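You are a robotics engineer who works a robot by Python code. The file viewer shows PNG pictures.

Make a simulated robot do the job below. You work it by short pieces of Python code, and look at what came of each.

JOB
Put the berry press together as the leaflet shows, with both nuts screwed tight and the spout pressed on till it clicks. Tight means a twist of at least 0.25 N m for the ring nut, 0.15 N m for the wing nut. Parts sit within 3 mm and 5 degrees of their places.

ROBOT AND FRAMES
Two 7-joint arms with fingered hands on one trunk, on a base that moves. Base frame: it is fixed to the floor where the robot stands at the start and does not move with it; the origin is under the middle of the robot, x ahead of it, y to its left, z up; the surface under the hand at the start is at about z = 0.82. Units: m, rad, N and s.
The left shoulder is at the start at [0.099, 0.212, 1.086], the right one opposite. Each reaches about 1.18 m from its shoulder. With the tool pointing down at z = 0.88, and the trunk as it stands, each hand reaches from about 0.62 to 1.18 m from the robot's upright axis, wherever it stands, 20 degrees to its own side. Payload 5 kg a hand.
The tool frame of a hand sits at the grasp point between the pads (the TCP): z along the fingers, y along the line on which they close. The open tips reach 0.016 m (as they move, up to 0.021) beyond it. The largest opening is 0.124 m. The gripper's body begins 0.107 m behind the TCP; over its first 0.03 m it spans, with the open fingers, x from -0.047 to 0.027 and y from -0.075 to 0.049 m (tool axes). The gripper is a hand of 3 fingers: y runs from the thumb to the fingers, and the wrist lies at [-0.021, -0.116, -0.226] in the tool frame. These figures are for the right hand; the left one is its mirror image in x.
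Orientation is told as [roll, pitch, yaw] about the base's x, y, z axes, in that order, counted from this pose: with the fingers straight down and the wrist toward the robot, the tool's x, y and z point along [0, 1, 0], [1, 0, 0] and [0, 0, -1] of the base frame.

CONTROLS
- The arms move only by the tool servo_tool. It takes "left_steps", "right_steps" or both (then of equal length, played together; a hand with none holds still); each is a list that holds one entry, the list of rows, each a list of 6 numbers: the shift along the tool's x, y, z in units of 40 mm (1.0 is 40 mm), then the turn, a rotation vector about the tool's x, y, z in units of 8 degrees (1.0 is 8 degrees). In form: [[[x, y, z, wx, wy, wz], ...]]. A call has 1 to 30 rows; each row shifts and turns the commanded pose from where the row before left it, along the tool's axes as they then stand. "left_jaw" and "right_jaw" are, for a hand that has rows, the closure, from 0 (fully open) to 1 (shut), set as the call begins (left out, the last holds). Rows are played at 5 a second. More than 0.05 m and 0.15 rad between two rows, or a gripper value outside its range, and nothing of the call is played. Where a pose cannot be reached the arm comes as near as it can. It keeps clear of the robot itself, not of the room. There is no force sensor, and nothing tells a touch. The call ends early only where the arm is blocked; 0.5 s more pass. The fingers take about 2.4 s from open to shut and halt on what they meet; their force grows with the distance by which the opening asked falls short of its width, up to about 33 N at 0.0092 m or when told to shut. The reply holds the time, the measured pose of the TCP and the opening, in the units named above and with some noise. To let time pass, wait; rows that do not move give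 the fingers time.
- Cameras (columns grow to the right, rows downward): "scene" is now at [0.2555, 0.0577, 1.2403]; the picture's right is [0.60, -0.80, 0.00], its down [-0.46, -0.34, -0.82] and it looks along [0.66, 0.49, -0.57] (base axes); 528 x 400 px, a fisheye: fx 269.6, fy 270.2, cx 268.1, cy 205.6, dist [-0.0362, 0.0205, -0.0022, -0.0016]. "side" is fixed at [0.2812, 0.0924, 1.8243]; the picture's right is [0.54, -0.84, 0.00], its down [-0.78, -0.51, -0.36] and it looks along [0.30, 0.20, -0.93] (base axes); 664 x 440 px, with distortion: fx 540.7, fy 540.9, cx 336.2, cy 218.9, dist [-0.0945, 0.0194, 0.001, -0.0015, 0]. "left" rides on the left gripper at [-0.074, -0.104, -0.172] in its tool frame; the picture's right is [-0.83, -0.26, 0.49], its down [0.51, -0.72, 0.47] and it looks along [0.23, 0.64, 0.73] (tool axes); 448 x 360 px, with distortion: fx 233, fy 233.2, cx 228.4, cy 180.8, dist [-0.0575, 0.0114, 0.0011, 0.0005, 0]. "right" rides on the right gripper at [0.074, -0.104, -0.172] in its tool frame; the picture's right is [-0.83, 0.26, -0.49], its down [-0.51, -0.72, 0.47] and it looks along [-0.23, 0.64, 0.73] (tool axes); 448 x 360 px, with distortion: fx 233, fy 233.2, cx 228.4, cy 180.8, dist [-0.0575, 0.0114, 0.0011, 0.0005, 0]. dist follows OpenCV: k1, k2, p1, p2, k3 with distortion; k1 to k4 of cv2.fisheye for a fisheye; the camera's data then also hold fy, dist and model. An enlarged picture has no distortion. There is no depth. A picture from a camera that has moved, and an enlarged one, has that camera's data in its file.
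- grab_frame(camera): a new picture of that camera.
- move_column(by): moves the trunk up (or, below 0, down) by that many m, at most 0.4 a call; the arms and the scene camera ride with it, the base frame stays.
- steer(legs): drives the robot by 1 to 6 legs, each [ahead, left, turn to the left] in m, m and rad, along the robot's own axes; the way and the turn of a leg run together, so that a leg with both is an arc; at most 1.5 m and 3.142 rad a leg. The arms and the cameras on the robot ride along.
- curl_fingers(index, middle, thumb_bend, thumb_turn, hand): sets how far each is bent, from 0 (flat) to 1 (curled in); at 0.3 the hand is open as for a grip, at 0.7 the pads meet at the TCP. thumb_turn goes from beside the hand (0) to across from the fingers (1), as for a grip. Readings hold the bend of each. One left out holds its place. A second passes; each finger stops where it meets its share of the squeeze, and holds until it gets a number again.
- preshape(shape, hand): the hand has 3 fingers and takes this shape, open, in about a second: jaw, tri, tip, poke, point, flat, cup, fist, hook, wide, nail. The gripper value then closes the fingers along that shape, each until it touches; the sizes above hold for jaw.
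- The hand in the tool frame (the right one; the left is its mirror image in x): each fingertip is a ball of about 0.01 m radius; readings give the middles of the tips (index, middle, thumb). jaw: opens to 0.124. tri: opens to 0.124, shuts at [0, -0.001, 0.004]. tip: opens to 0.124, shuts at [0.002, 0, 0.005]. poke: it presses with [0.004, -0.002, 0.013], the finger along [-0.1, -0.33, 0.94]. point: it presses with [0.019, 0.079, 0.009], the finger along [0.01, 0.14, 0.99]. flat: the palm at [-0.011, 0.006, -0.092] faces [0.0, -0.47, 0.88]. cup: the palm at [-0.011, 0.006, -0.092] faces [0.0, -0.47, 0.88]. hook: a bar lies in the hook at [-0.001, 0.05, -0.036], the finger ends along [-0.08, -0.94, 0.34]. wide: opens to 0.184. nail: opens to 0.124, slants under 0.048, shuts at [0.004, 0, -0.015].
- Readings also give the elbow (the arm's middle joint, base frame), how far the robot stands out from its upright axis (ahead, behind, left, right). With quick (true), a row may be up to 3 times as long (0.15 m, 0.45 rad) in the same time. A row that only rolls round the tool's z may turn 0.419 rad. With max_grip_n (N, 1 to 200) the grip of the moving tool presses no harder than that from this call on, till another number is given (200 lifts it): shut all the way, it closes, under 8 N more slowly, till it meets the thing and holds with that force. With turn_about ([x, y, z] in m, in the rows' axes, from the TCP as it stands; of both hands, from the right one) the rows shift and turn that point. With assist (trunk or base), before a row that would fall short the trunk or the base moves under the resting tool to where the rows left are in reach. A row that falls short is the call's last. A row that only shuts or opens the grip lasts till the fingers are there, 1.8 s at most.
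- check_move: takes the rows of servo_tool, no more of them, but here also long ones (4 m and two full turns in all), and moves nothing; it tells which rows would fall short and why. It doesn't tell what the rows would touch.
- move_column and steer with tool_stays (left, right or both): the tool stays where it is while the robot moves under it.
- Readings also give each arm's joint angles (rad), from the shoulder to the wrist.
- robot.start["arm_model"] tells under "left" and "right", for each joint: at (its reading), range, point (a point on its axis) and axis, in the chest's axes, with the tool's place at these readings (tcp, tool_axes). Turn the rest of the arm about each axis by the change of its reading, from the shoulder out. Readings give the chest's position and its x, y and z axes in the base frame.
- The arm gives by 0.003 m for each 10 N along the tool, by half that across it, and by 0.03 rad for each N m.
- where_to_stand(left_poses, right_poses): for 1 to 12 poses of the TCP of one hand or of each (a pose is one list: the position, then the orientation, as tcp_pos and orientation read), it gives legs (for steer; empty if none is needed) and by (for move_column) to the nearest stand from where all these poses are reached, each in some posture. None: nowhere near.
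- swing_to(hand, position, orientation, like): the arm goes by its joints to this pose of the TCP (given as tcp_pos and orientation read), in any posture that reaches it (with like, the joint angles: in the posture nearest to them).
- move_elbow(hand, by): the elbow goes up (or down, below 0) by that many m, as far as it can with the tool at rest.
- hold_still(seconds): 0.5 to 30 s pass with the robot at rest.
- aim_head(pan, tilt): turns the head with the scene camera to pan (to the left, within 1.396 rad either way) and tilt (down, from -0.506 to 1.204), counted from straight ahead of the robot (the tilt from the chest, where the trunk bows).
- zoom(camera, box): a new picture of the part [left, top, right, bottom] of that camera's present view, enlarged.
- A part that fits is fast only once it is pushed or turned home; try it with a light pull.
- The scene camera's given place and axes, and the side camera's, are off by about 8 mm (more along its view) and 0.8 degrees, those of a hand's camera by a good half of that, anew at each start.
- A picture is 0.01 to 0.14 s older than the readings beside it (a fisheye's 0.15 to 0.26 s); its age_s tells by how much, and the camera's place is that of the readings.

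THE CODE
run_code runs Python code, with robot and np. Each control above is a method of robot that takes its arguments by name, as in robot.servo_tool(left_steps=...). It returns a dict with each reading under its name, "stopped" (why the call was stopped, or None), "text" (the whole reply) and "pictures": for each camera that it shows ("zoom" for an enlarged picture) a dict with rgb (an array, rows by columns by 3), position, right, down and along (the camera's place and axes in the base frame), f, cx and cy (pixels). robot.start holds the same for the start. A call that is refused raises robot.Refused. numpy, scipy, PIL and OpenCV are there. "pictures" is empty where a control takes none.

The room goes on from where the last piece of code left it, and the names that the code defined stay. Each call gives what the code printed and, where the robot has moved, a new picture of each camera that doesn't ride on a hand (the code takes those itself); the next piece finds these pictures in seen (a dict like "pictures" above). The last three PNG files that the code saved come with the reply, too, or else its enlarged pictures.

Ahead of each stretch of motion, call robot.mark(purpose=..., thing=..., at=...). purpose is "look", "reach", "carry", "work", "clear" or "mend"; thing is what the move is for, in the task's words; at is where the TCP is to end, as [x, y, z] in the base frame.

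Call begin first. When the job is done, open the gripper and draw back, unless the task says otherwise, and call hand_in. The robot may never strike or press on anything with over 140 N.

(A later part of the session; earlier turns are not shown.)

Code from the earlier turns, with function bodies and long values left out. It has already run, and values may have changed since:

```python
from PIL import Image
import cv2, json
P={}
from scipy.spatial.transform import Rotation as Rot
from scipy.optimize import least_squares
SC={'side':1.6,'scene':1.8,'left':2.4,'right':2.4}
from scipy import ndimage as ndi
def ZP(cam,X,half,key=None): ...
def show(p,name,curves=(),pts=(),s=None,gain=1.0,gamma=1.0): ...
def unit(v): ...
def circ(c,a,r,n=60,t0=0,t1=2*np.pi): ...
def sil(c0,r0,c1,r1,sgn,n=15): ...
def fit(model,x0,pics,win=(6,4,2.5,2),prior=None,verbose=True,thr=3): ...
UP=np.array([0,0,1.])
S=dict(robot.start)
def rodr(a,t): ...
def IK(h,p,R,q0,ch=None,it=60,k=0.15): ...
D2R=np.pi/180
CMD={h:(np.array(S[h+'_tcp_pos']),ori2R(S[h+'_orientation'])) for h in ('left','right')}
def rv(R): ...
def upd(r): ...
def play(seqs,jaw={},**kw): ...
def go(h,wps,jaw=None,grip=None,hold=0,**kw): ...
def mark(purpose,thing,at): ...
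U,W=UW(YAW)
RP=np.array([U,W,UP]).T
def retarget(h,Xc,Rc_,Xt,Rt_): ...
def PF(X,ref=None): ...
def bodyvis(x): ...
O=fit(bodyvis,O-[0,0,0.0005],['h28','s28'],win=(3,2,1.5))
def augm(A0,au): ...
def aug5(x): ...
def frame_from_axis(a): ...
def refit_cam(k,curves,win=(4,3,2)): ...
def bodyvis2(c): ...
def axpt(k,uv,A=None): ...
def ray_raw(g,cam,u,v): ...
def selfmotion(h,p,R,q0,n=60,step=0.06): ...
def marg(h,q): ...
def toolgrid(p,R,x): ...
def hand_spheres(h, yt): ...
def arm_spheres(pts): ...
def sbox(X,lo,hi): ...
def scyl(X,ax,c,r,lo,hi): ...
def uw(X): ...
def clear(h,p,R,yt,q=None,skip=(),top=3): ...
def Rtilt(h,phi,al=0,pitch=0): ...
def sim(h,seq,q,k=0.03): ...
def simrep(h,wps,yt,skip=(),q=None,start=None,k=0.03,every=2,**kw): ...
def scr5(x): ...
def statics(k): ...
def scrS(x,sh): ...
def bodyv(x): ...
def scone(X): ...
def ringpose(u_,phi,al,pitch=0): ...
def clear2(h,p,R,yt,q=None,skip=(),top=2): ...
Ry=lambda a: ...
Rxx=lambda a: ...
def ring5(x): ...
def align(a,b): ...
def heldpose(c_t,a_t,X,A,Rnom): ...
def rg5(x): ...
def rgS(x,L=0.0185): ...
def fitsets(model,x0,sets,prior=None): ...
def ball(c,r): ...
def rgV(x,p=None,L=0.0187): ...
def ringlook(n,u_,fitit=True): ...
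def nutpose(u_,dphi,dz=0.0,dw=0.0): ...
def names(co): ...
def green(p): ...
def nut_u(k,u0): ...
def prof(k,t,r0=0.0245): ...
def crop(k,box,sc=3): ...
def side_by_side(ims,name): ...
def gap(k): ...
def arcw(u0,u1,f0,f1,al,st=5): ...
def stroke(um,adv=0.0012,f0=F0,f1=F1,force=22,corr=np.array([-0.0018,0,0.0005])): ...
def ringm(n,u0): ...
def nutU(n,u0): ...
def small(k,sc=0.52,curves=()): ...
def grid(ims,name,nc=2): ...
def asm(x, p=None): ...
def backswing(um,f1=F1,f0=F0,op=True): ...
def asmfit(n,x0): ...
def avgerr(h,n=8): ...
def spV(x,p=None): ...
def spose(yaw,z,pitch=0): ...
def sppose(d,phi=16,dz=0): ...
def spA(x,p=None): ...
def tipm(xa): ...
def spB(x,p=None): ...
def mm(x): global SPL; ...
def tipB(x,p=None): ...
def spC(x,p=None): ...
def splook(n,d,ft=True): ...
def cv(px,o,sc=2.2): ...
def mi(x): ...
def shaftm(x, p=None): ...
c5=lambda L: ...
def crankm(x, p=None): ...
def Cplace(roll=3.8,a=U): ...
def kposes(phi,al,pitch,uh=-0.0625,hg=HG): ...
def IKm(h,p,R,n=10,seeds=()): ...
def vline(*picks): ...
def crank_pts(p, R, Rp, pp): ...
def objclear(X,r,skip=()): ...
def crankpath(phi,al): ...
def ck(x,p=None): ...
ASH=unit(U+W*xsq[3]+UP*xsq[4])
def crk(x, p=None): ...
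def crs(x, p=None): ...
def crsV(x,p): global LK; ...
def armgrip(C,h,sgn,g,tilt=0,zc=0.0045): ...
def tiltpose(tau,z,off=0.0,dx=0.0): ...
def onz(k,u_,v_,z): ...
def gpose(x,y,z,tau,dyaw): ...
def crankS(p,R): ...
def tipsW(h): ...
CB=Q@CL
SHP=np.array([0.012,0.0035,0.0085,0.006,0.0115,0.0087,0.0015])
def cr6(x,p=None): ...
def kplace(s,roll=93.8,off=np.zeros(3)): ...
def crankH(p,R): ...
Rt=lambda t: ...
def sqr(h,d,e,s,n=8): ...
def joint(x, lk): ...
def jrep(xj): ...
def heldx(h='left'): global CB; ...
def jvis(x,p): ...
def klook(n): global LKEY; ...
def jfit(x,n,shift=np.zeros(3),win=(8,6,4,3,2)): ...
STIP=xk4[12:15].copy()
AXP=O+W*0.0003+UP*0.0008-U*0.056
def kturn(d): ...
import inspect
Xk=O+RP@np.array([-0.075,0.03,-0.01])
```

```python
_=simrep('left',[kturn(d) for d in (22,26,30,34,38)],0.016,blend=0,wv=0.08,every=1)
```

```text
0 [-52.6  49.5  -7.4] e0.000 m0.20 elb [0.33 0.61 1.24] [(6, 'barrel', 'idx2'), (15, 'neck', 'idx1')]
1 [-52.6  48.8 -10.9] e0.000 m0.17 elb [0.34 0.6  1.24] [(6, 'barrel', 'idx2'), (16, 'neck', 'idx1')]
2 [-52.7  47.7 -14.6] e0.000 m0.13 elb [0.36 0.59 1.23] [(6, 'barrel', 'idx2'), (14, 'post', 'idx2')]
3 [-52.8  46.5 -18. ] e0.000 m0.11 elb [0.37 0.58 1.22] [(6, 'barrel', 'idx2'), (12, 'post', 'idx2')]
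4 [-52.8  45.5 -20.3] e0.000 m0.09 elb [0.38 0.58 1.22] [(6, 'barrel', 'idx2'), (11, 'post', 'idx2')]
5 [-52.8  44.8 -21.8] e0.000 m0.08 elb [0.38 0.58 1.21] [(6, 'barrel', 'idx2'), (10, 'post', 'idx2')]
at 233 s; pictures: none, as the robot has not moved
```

```python
mark('work','crank',kturn(32)[0])
r=go('left',[kturn(d) for d in (22,26,29,32)],blend=0,wv=0.08,hold=1)
mark('clear','crank',CMD['left'][0])
r=play({'left':[CMD['left']]*6},{'left':0.86})
print(S['left_fingertips'])
Xk=O+RP@np.array([-0.075,0.01,-0.03])
ZP('left',Xk,0.09,'l108'); ZP('scene',Xk,0.10,'h108'); ZP('side',Xk,0.09,'s108')
show('l108','a.png'); show('h108','b.png'); show('s108','c.png')
```

```text
left t 234.7 tcp [0.6974 0.4646 0.952 ] err mm [ 0.  -0.7  1.4] rot deg [ 0.12  0.02 -0.16] w 0.0 q [-0.422, 2.169, 0.803, 1.183, 2.693, -1.667, -1.21] elbow [0.3652, 0.5929, 1.2097] chest [0.0822, 0.0001, 1.099] [-0.0034, -0.0049, 0.0] stopped None
left t 237.1 tcp [0.6976 0.4646 0.9523] err mm [ 0.2 -0.7  1.7] rot deg [ 0.12  0.02 -0.16] w 0.0163 q [-0.422, 2.169, 0.803, 1.183, 2.693, -1.669, -1.21] elbow [0.3673, 0.5934, 1.2106] chest [0.0823, -0.0, 1.099] [-0.0034, -0.0049, 0.0] stopped None
[[-0.0086, 0.0179, 0.005], [0.015, 0.0181, 0.005], [-0.0006, -0.0204, 0.0037]]
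at 237 s; pictures: scene, side, a.png, b.png, c.png
```

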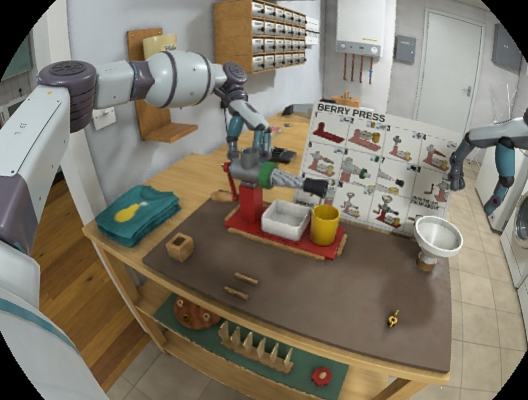

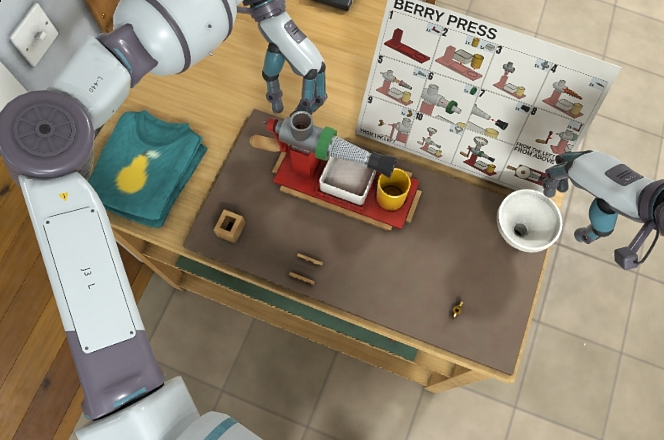

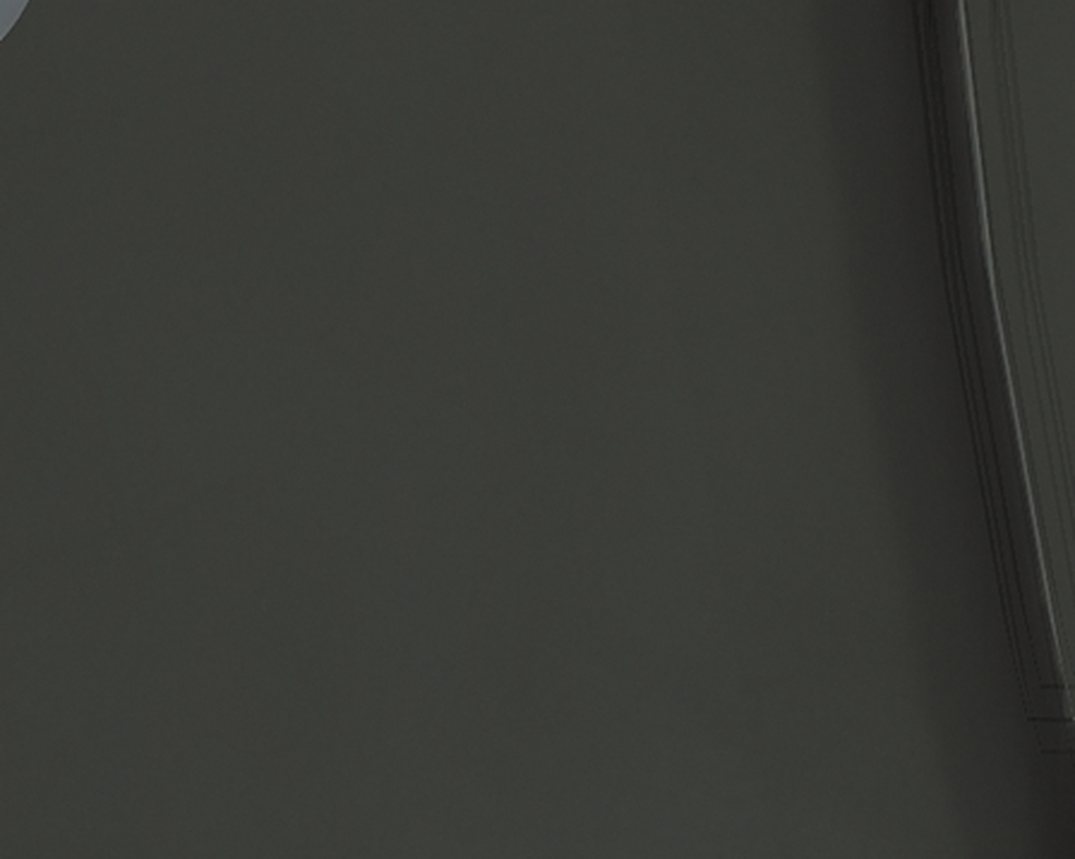

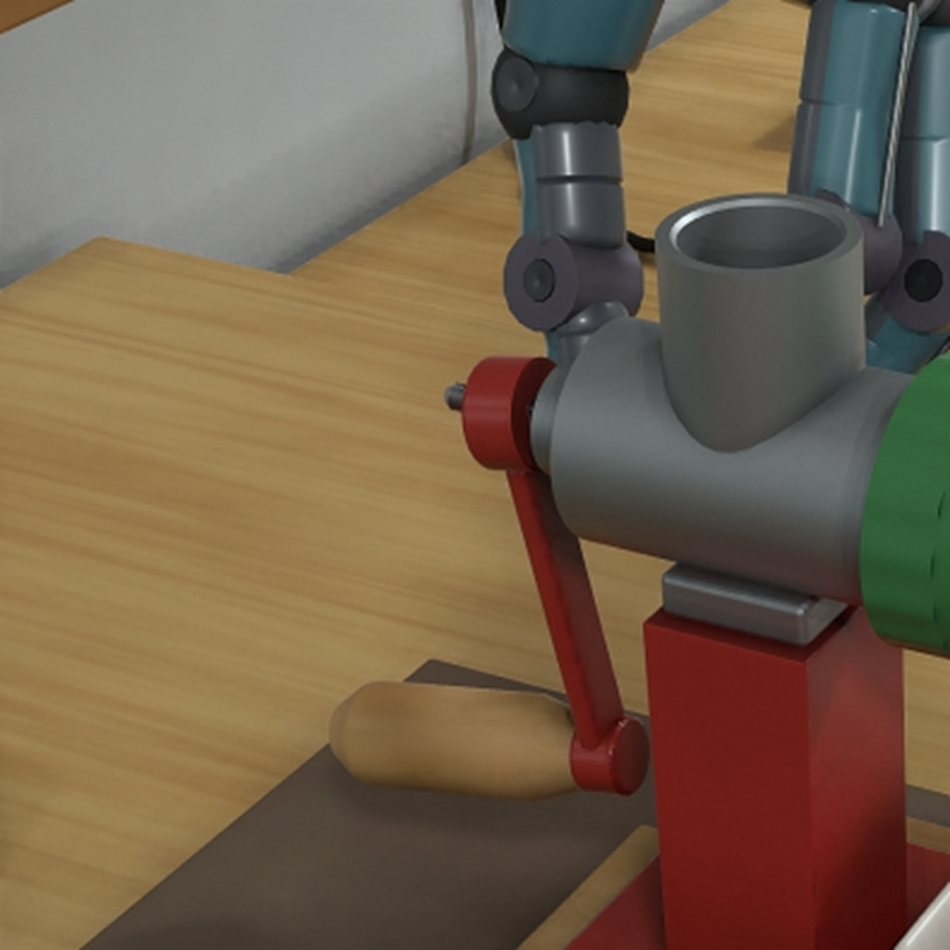

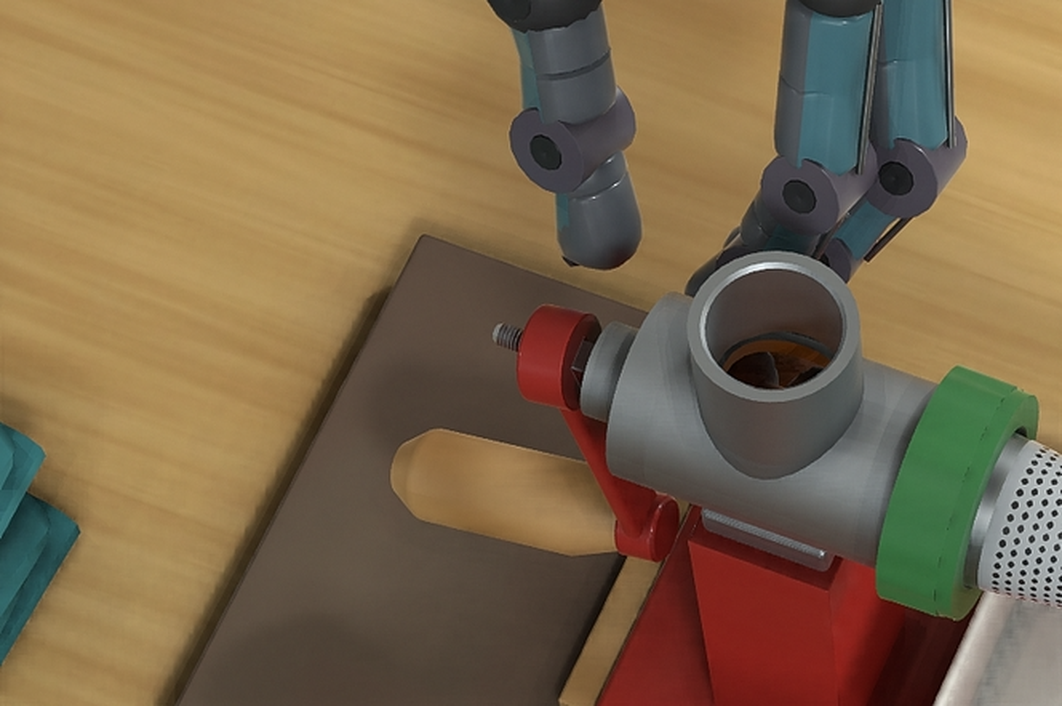

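```python
ZP('scene',Xk,0.10,'h109'); ZP('side',Xk,0.09,'s109')
g=robot.grab_frame(camera='left'); print(g['text'][:300])
show('h109','b.png'); show('s109','c.png')
```

```text
taken
at 237 s; pictures: b.png, c.png
```

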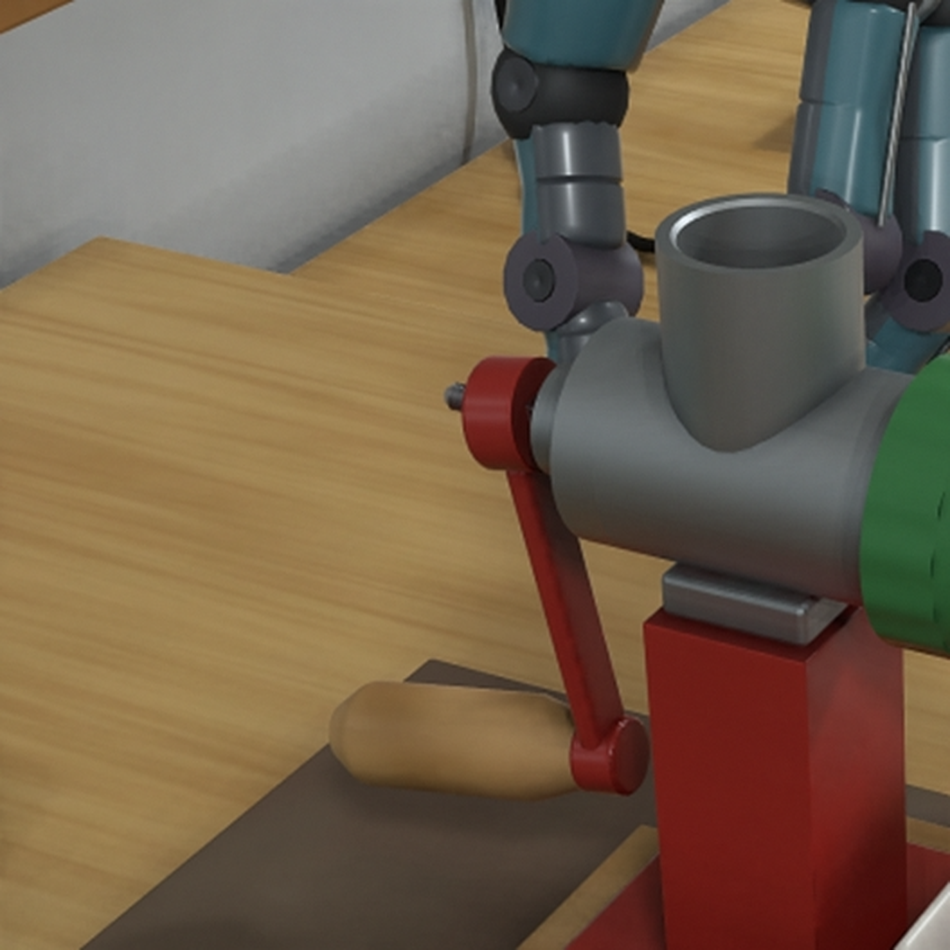

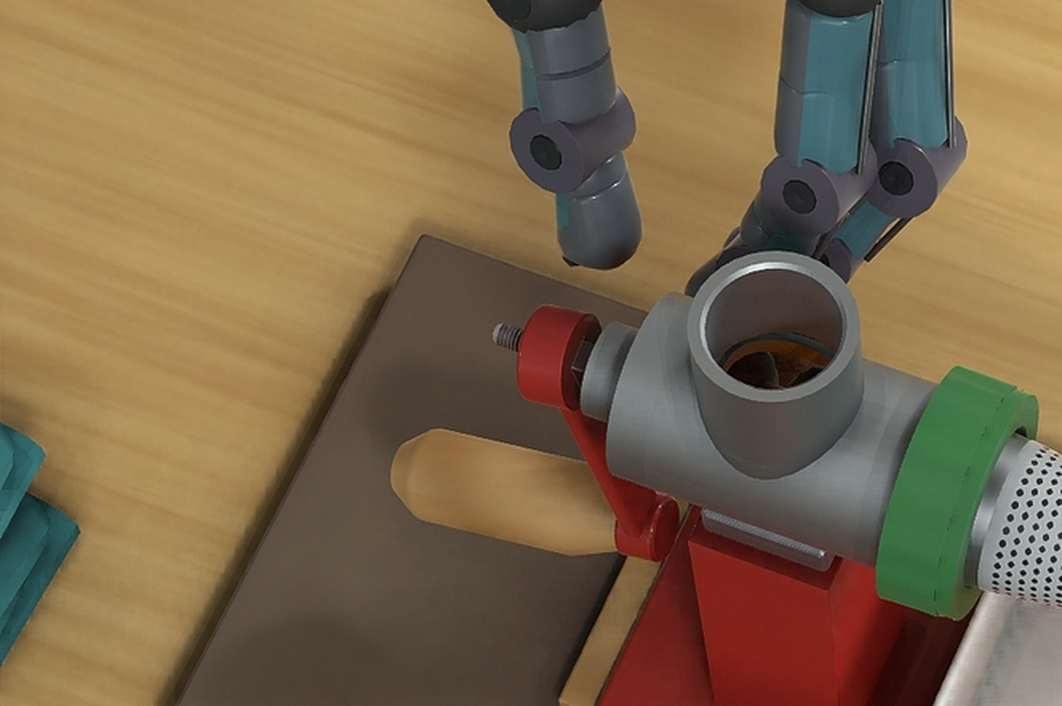

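```python
print(SHP); print(CB); print(STIP,PF(STIP),ASH@RP,AXP)
Xh=O+RP@np.array([-0.06,0,0])
ZP('scene',Xh,0.055,'h110'); ZP('side',Xh,0.045,'s110')
refit_cam('h109',statics(0)[5:]); refit_cam('s109',statics(0)[5:])
show('h110','b.png'); show('s110','c.png')
```

```text
[0.012  0.0035 0.0085 0.006  0.0115 0.0087 0.0015]
[[ 0.1755  0.9816 -0.0752]
 [-0.9845  0.1747 -0.0174]
 [-0.0039  0.0771  0.997 ]]
[0.6464 0.4805 0.9688] [-77.3  -0.3   1.1] [ 0.9998 -0.0148 -0.0115] [0.651  0.4597 0.9685]
cam h109 [ 0.3  0.   0.1 -0.   0.1 -0. ]
cam s109 [ 0.2  0.1  0.  -0.1  0.6 -0. ]
at 237 s; pictures: b.png, c.png
```

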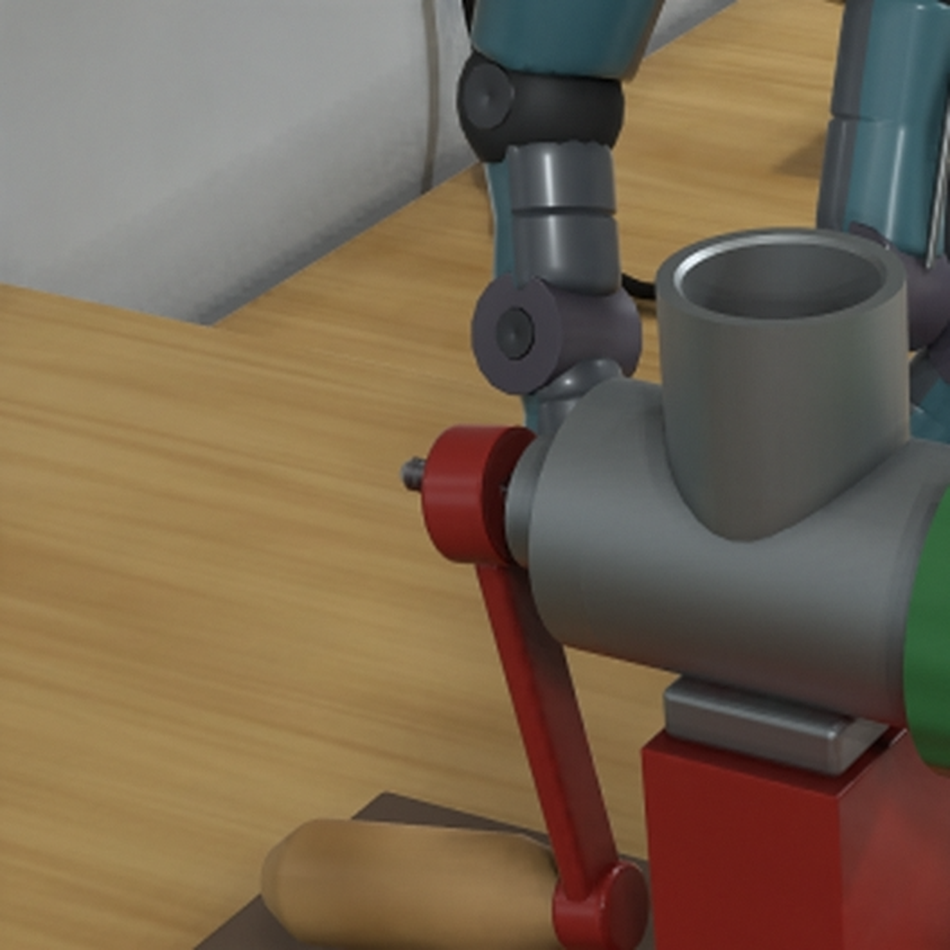

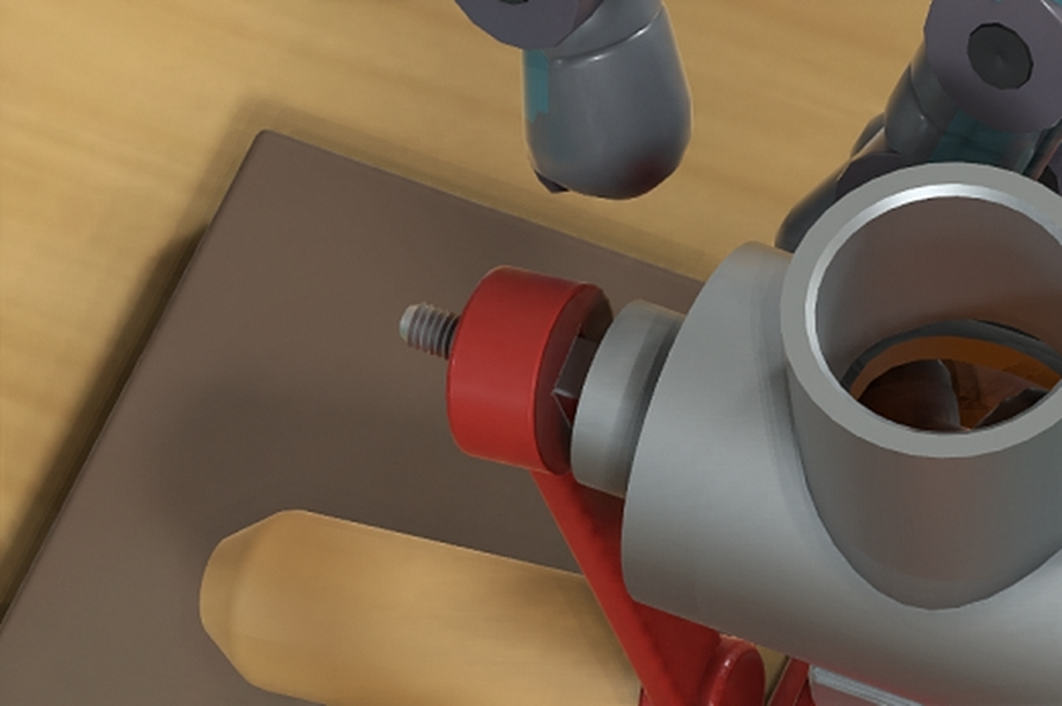

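```python
def crfromC(h,C): return np.r_[h,rv(C@CB.T)]
def crrep(x):
    C=Rot.from_rotvec(x[3:6]).as_matrix()@CB; a,d,e=C.T
    print('hub outer',PF(x[:3]),'axis in PF',np.round(a@RP,3),'tilt pitch/yaw deg',round(np.arcsin(a@UP)/D2R,1),round(np.arcsin(a@W)/D2R,1),'arm angle to far deg',round(np.arctan2(d@W,-d@UP)/D2R,1)); return C
def crview(x,p=None):
    c=cr6(x); return [c[0],c[1],c[3],c[4],c[5]]+c[6:]
C0=rodr(W,-8*D2R)@Cplace(-5)
x0=crfromC(O+RP@np.array([-0.066,0,0.0005]),C0); crrep(x0)
show('h109','a.png',cr6(x0)); show('s109','b.png',cr6(x0))
```

```text
hub outer [-66.    0.    0.5] axis in PF [0.99  0.    0.139] tilt pitch/yaw deg 8.0 0.0 arm angle to far deg -5.0
at 237 s; pictures: a.png, b.png
```

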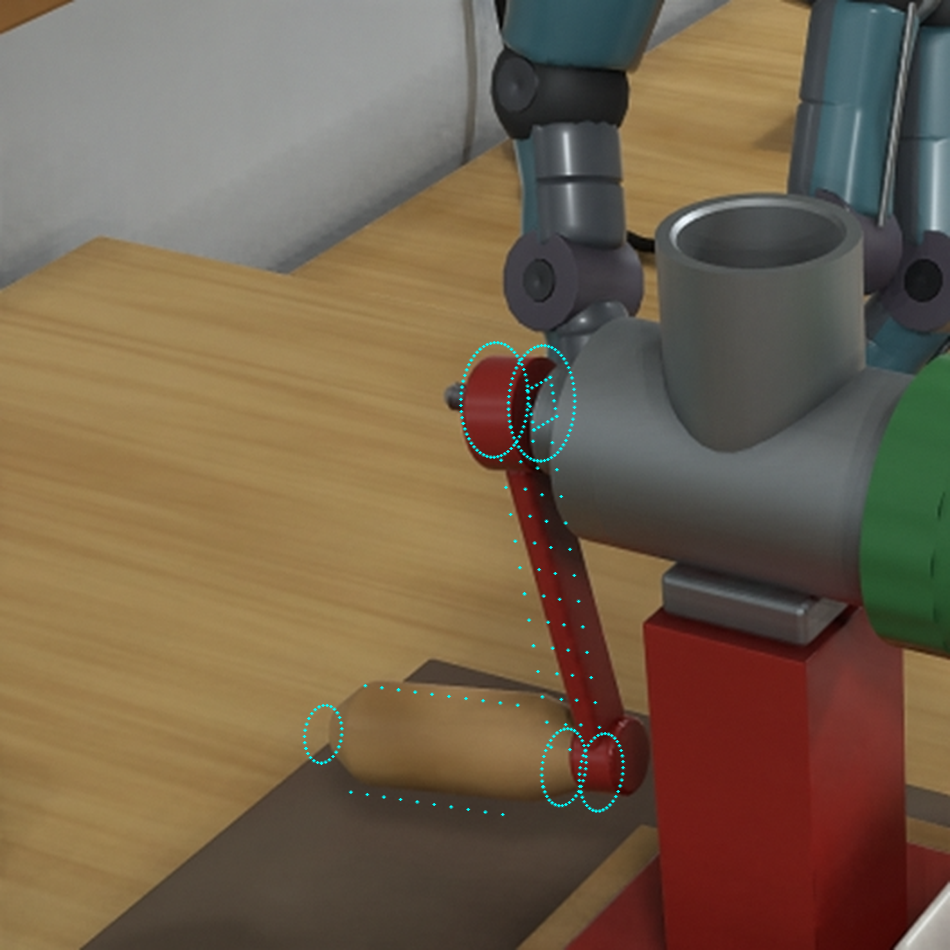

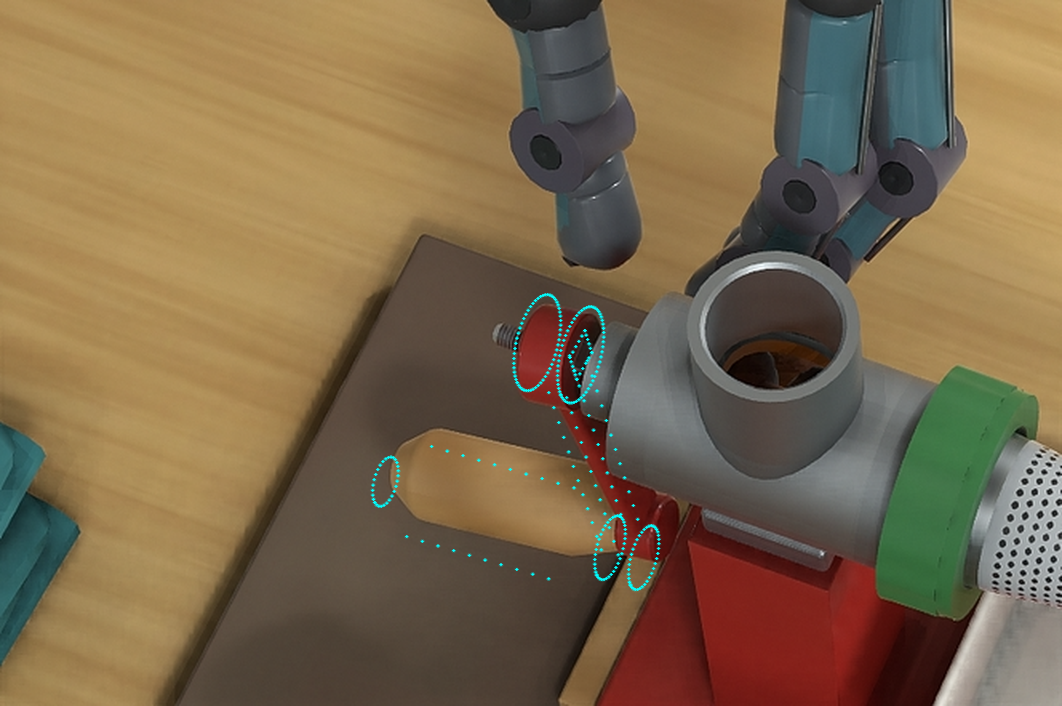

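```python
C0=rodr(W,-10.5*D2R)@Cplace(1)
x0=crfromC(O+RP@np.array([-0.066,-0.002,-0.001]),C0)
xk=fit(crview,x0,['h109','s109'],win=(6,4,3,2),prior=[.003]*3+[.05]*3); Ck=crrep(xk)
def stud(x,p=None):
    a=unit(U+W*x[3]+UP*x[4]); c=lambda s:x[:3]+a*s
    return [sil(c(0.001),0.003,c(0.006),0.003,g,8) for g in(1,-1)]+[circ(c(0),a,0.0023,16)]
def bodym(x,p=None):
    a=unit(U+W*x[3]+UP*x[4]); c=lambda s:O+x[:3]+a*s
    return [circ(c(-0.04),a,0.0235,60),circ(c(-0.0496),a,0.011,40)]
show('h110','a.png',cr6(xk)+stud(np.r_[STIP,0,0])+bodym(np.zeros(5))); show('s110','b.png',cr6(xk)+stud(np.r_[STIP,0,0])+bodym(np.zeros(5)))
show('s109','c.png',cr6(xk))
```

```text
fit [ 0.6476  0.4686  0.966  -0.4394  1.5484 -0.0702] med res 0.46 n 465
hub outer [-65.4  -1.4  -1.7] axis in PF [0.988 0.043 0.145] tilt pitch/yaw deg 8.3 2.5 arm angle to far deg 2.6
at 237 s; pictures: a.png, b.png, c.png
```

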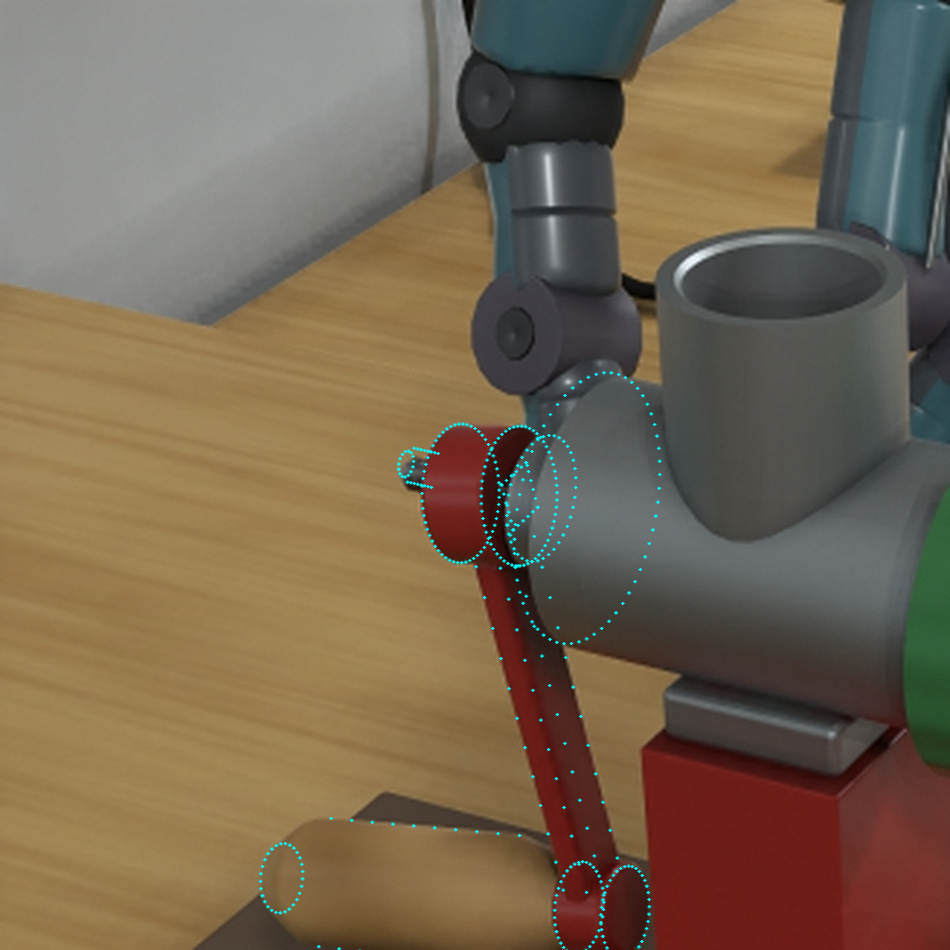

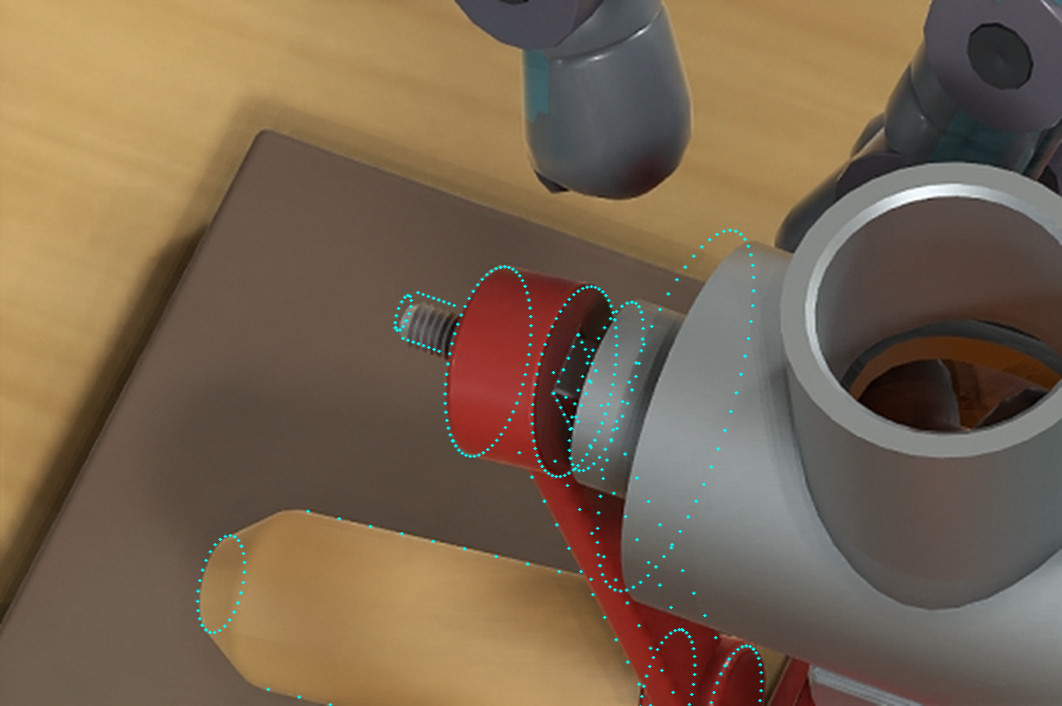

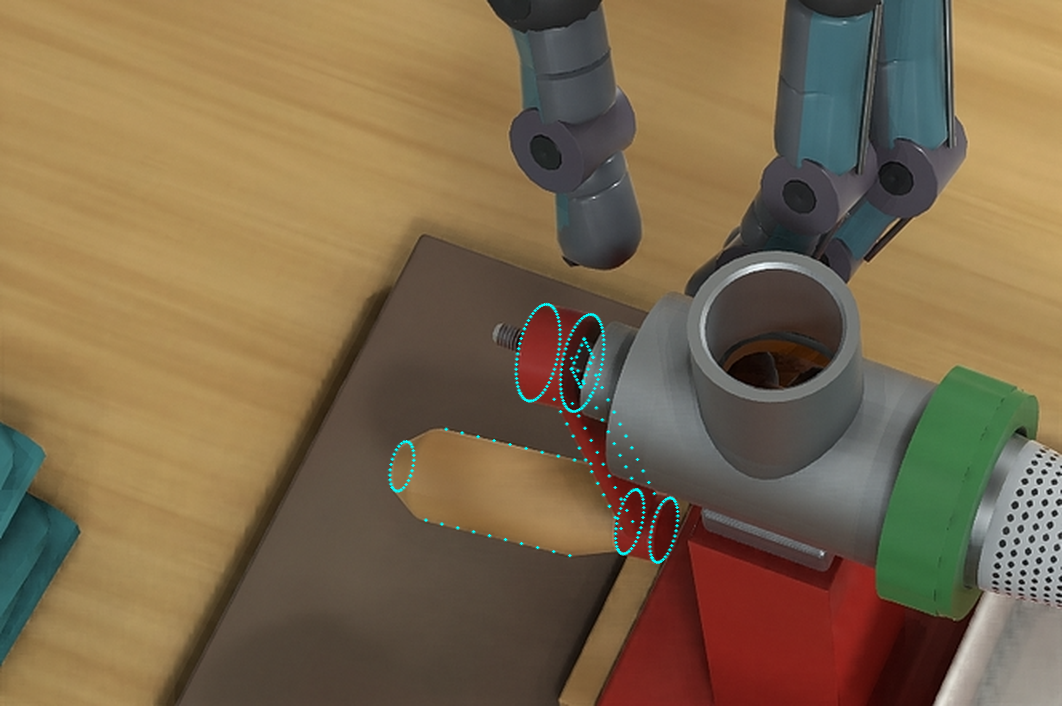

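```python
WNc=np.array([0.5657,0.010,0.843])
ZP('side',WNc,0.04,'sw'); ZP('scene',WNc,0.06,'hw2')
show('sw','a.png',gamma=0.8); show('hw2','b.png',gamma=0.8)
z=robot.zoom(camera='side',box=[350,95,460,168])['pictures']['zoom']; Image.fromarray(z['rgb']).resize((1062,704),Image.LANCZOS).save('c.png')
```

```text
at 237 s; pictures: a.png, b.png, c.png
```

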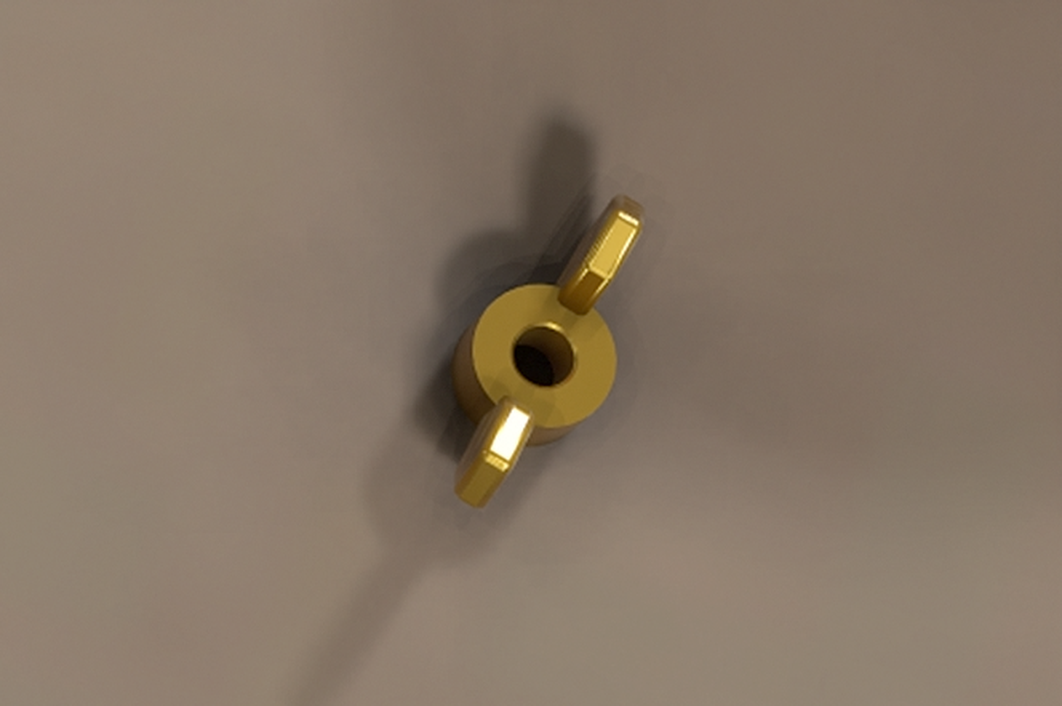

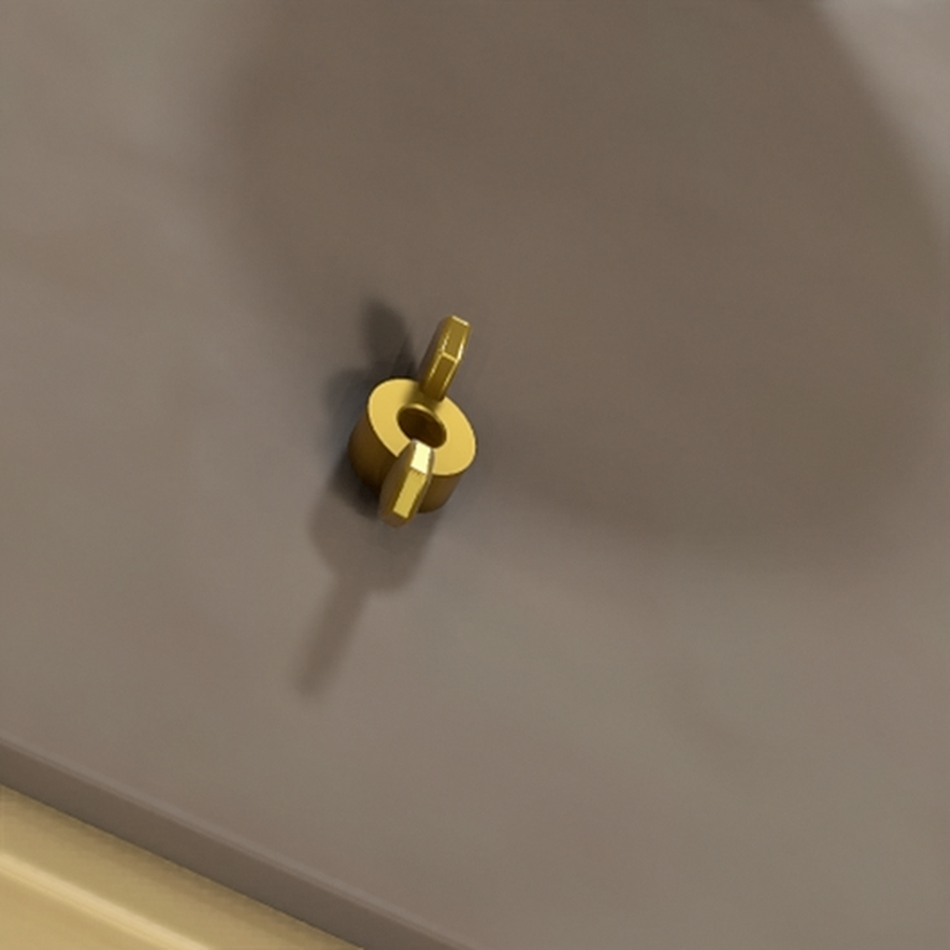

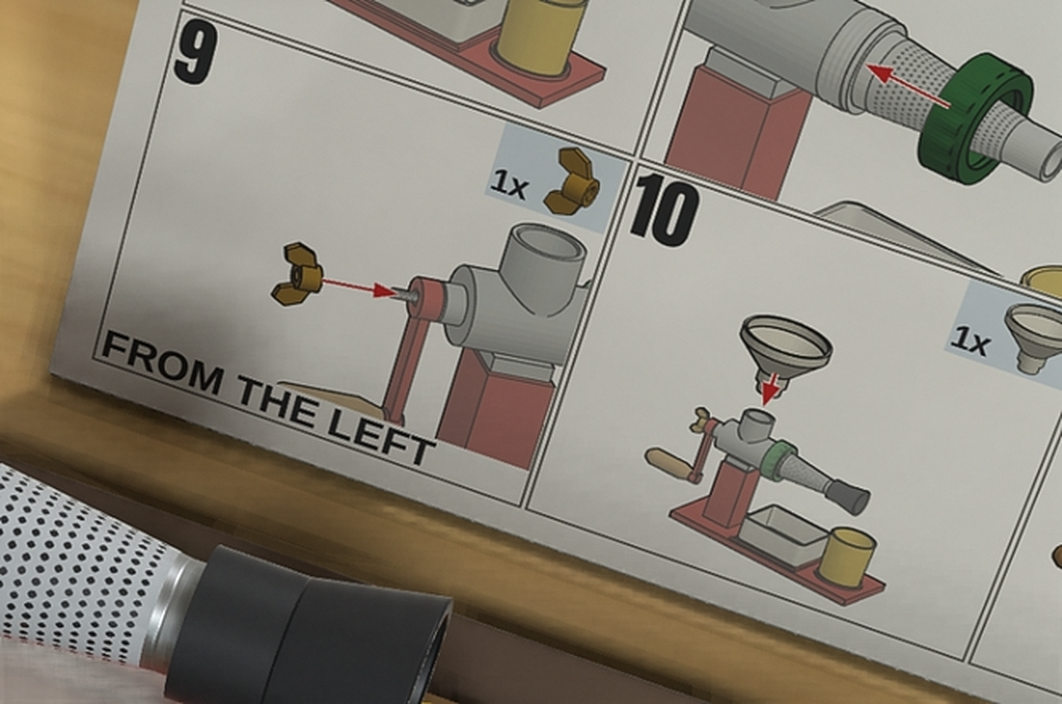

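```python
t0=S['clock']
r=upd(robot.hold_still(seconds=0.5)); print(t0,S['clock'])
ZP('side',Xh,0.045,'s111')
def shiftof(a,b,box):
    A=cv2.cvtColor(np.asarray(P[a]['rgb']),cv2.COLOR_RGB2GRAY).astype(np.float32); B=cv2.cvtColor(np.asarray(P[b]['rgb']),cv2.COLOR_RGB2GRAY).astype(np.float32)
    A=cv2.GaussianBlur(A,(0,0),1.2); B=cv2.GaussianBlur(B,(0,0),1.2); s=SC[P[a]['cam']]; x0,y0,x1,y1=[int(v/s) for v in box]
    def f(d):
        yy,xx=np.mgrid[y0:y1,x0:x1]; return (ndi.map_coordinates(B,[yy+d[1],xx+d[0]],order=3)*d[2]-A[y0:y1,x0:x1]).ravel()
    d=least_squares(f,[0.1,0.1,1.],diff_step=None,x_scale=[1,1,0.01]).x; return np.round(d[:2]*s,2)
print('hub',shiftof('s110','s111',(440,260,560,480)),'knob',shiftof('s110','s111',(190,500,330,690)),'neck',shiftof('s110','s111',(780,160,1050,330)))
show('s111','a.png',cr6(xk))
```

```text
237.1 237.6
hub [0.03 0.06] knob [0.05 0.04] neck [ 0.01 -0.01]
at 238 s; pictures: scene, side, a.png
```

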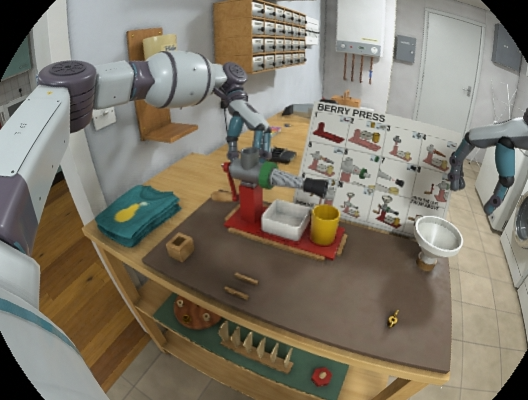

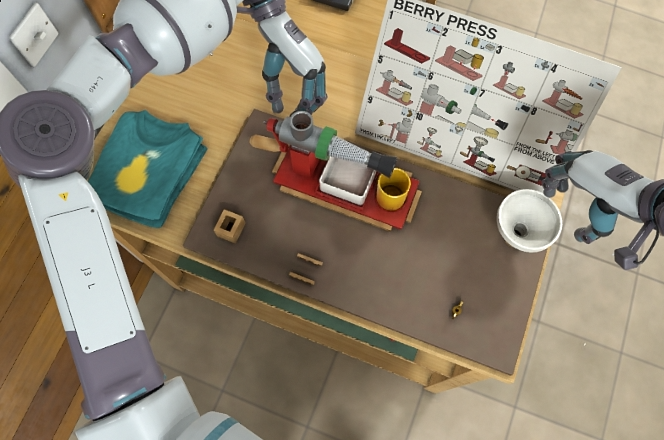

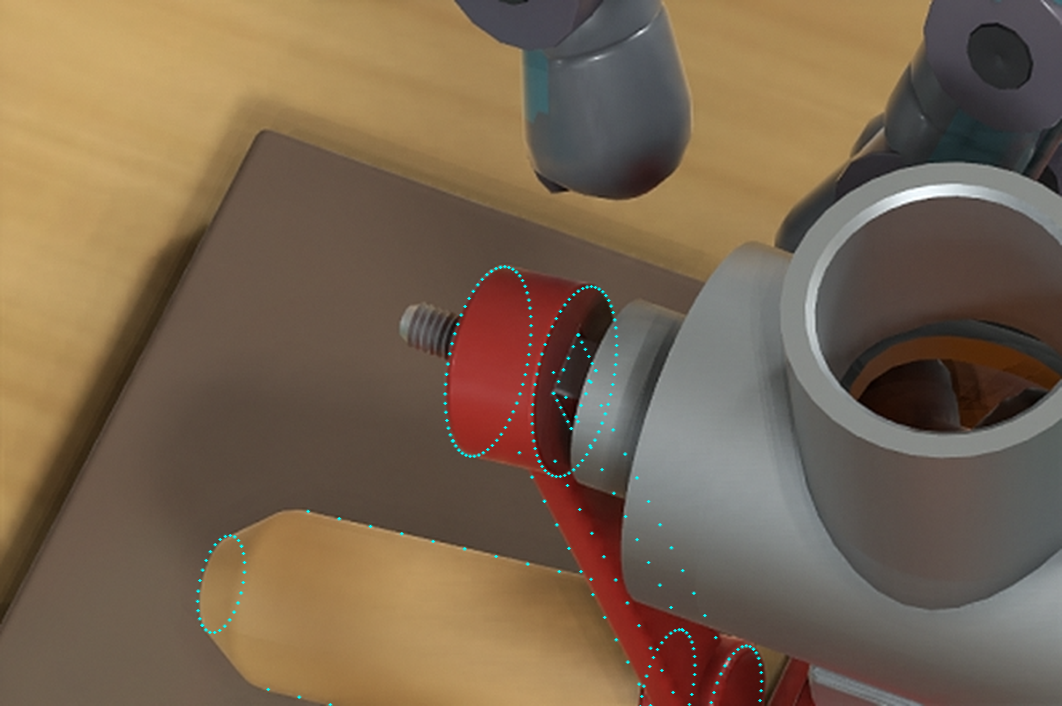

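```python
def wnhub(x,p=None):
    c=np.array(x[:3]); return [circ(c,UP,x[3],60),circ(c,UP,x[4],30)]
xw=fit(wnhub,[0.5657,0.010,0.843,0.0085,0.0036],['sw','hw2'],win=(8,5,3,2))
show('sw','a.png',wnhub(xw)+[circ(xw[:3]-UP*0.011,UP,xw[3],40)],gamma=0.8); show('hw2','b.png',wnhub(xw)+[circ(xw[:3]-UP*0.011,UP,xw[3],40)],gamma=0.8)
def crop2(key,box,name,k=3,gamma=0.8,curves=()):
    show(key,name,curves,s=SC[P[key]['cam']]*k,gamma=gamma); im=Image.open(name).crop([int(v*k) for v in box]); return im
a=crop2('sw',(430,180,670,520),'c.png'); b=crop2('hw2',(320,290,500,540),'c.png',k=4)
im=Image.new('RGB',(a.width+b.width,max(a.height,b.height))); im.paste(a,(0,0)); im.paste(b,(a.width,0)); im.save('c.png'); print(a.size,b.size)
```

```text
fit [0.5662 0.009  0.8425 0.0081 0.0034] med res 0.46 n 173
(720, 1020) (720, 1000)
at 238 s; pictures: a.png, b.png, c.png
```

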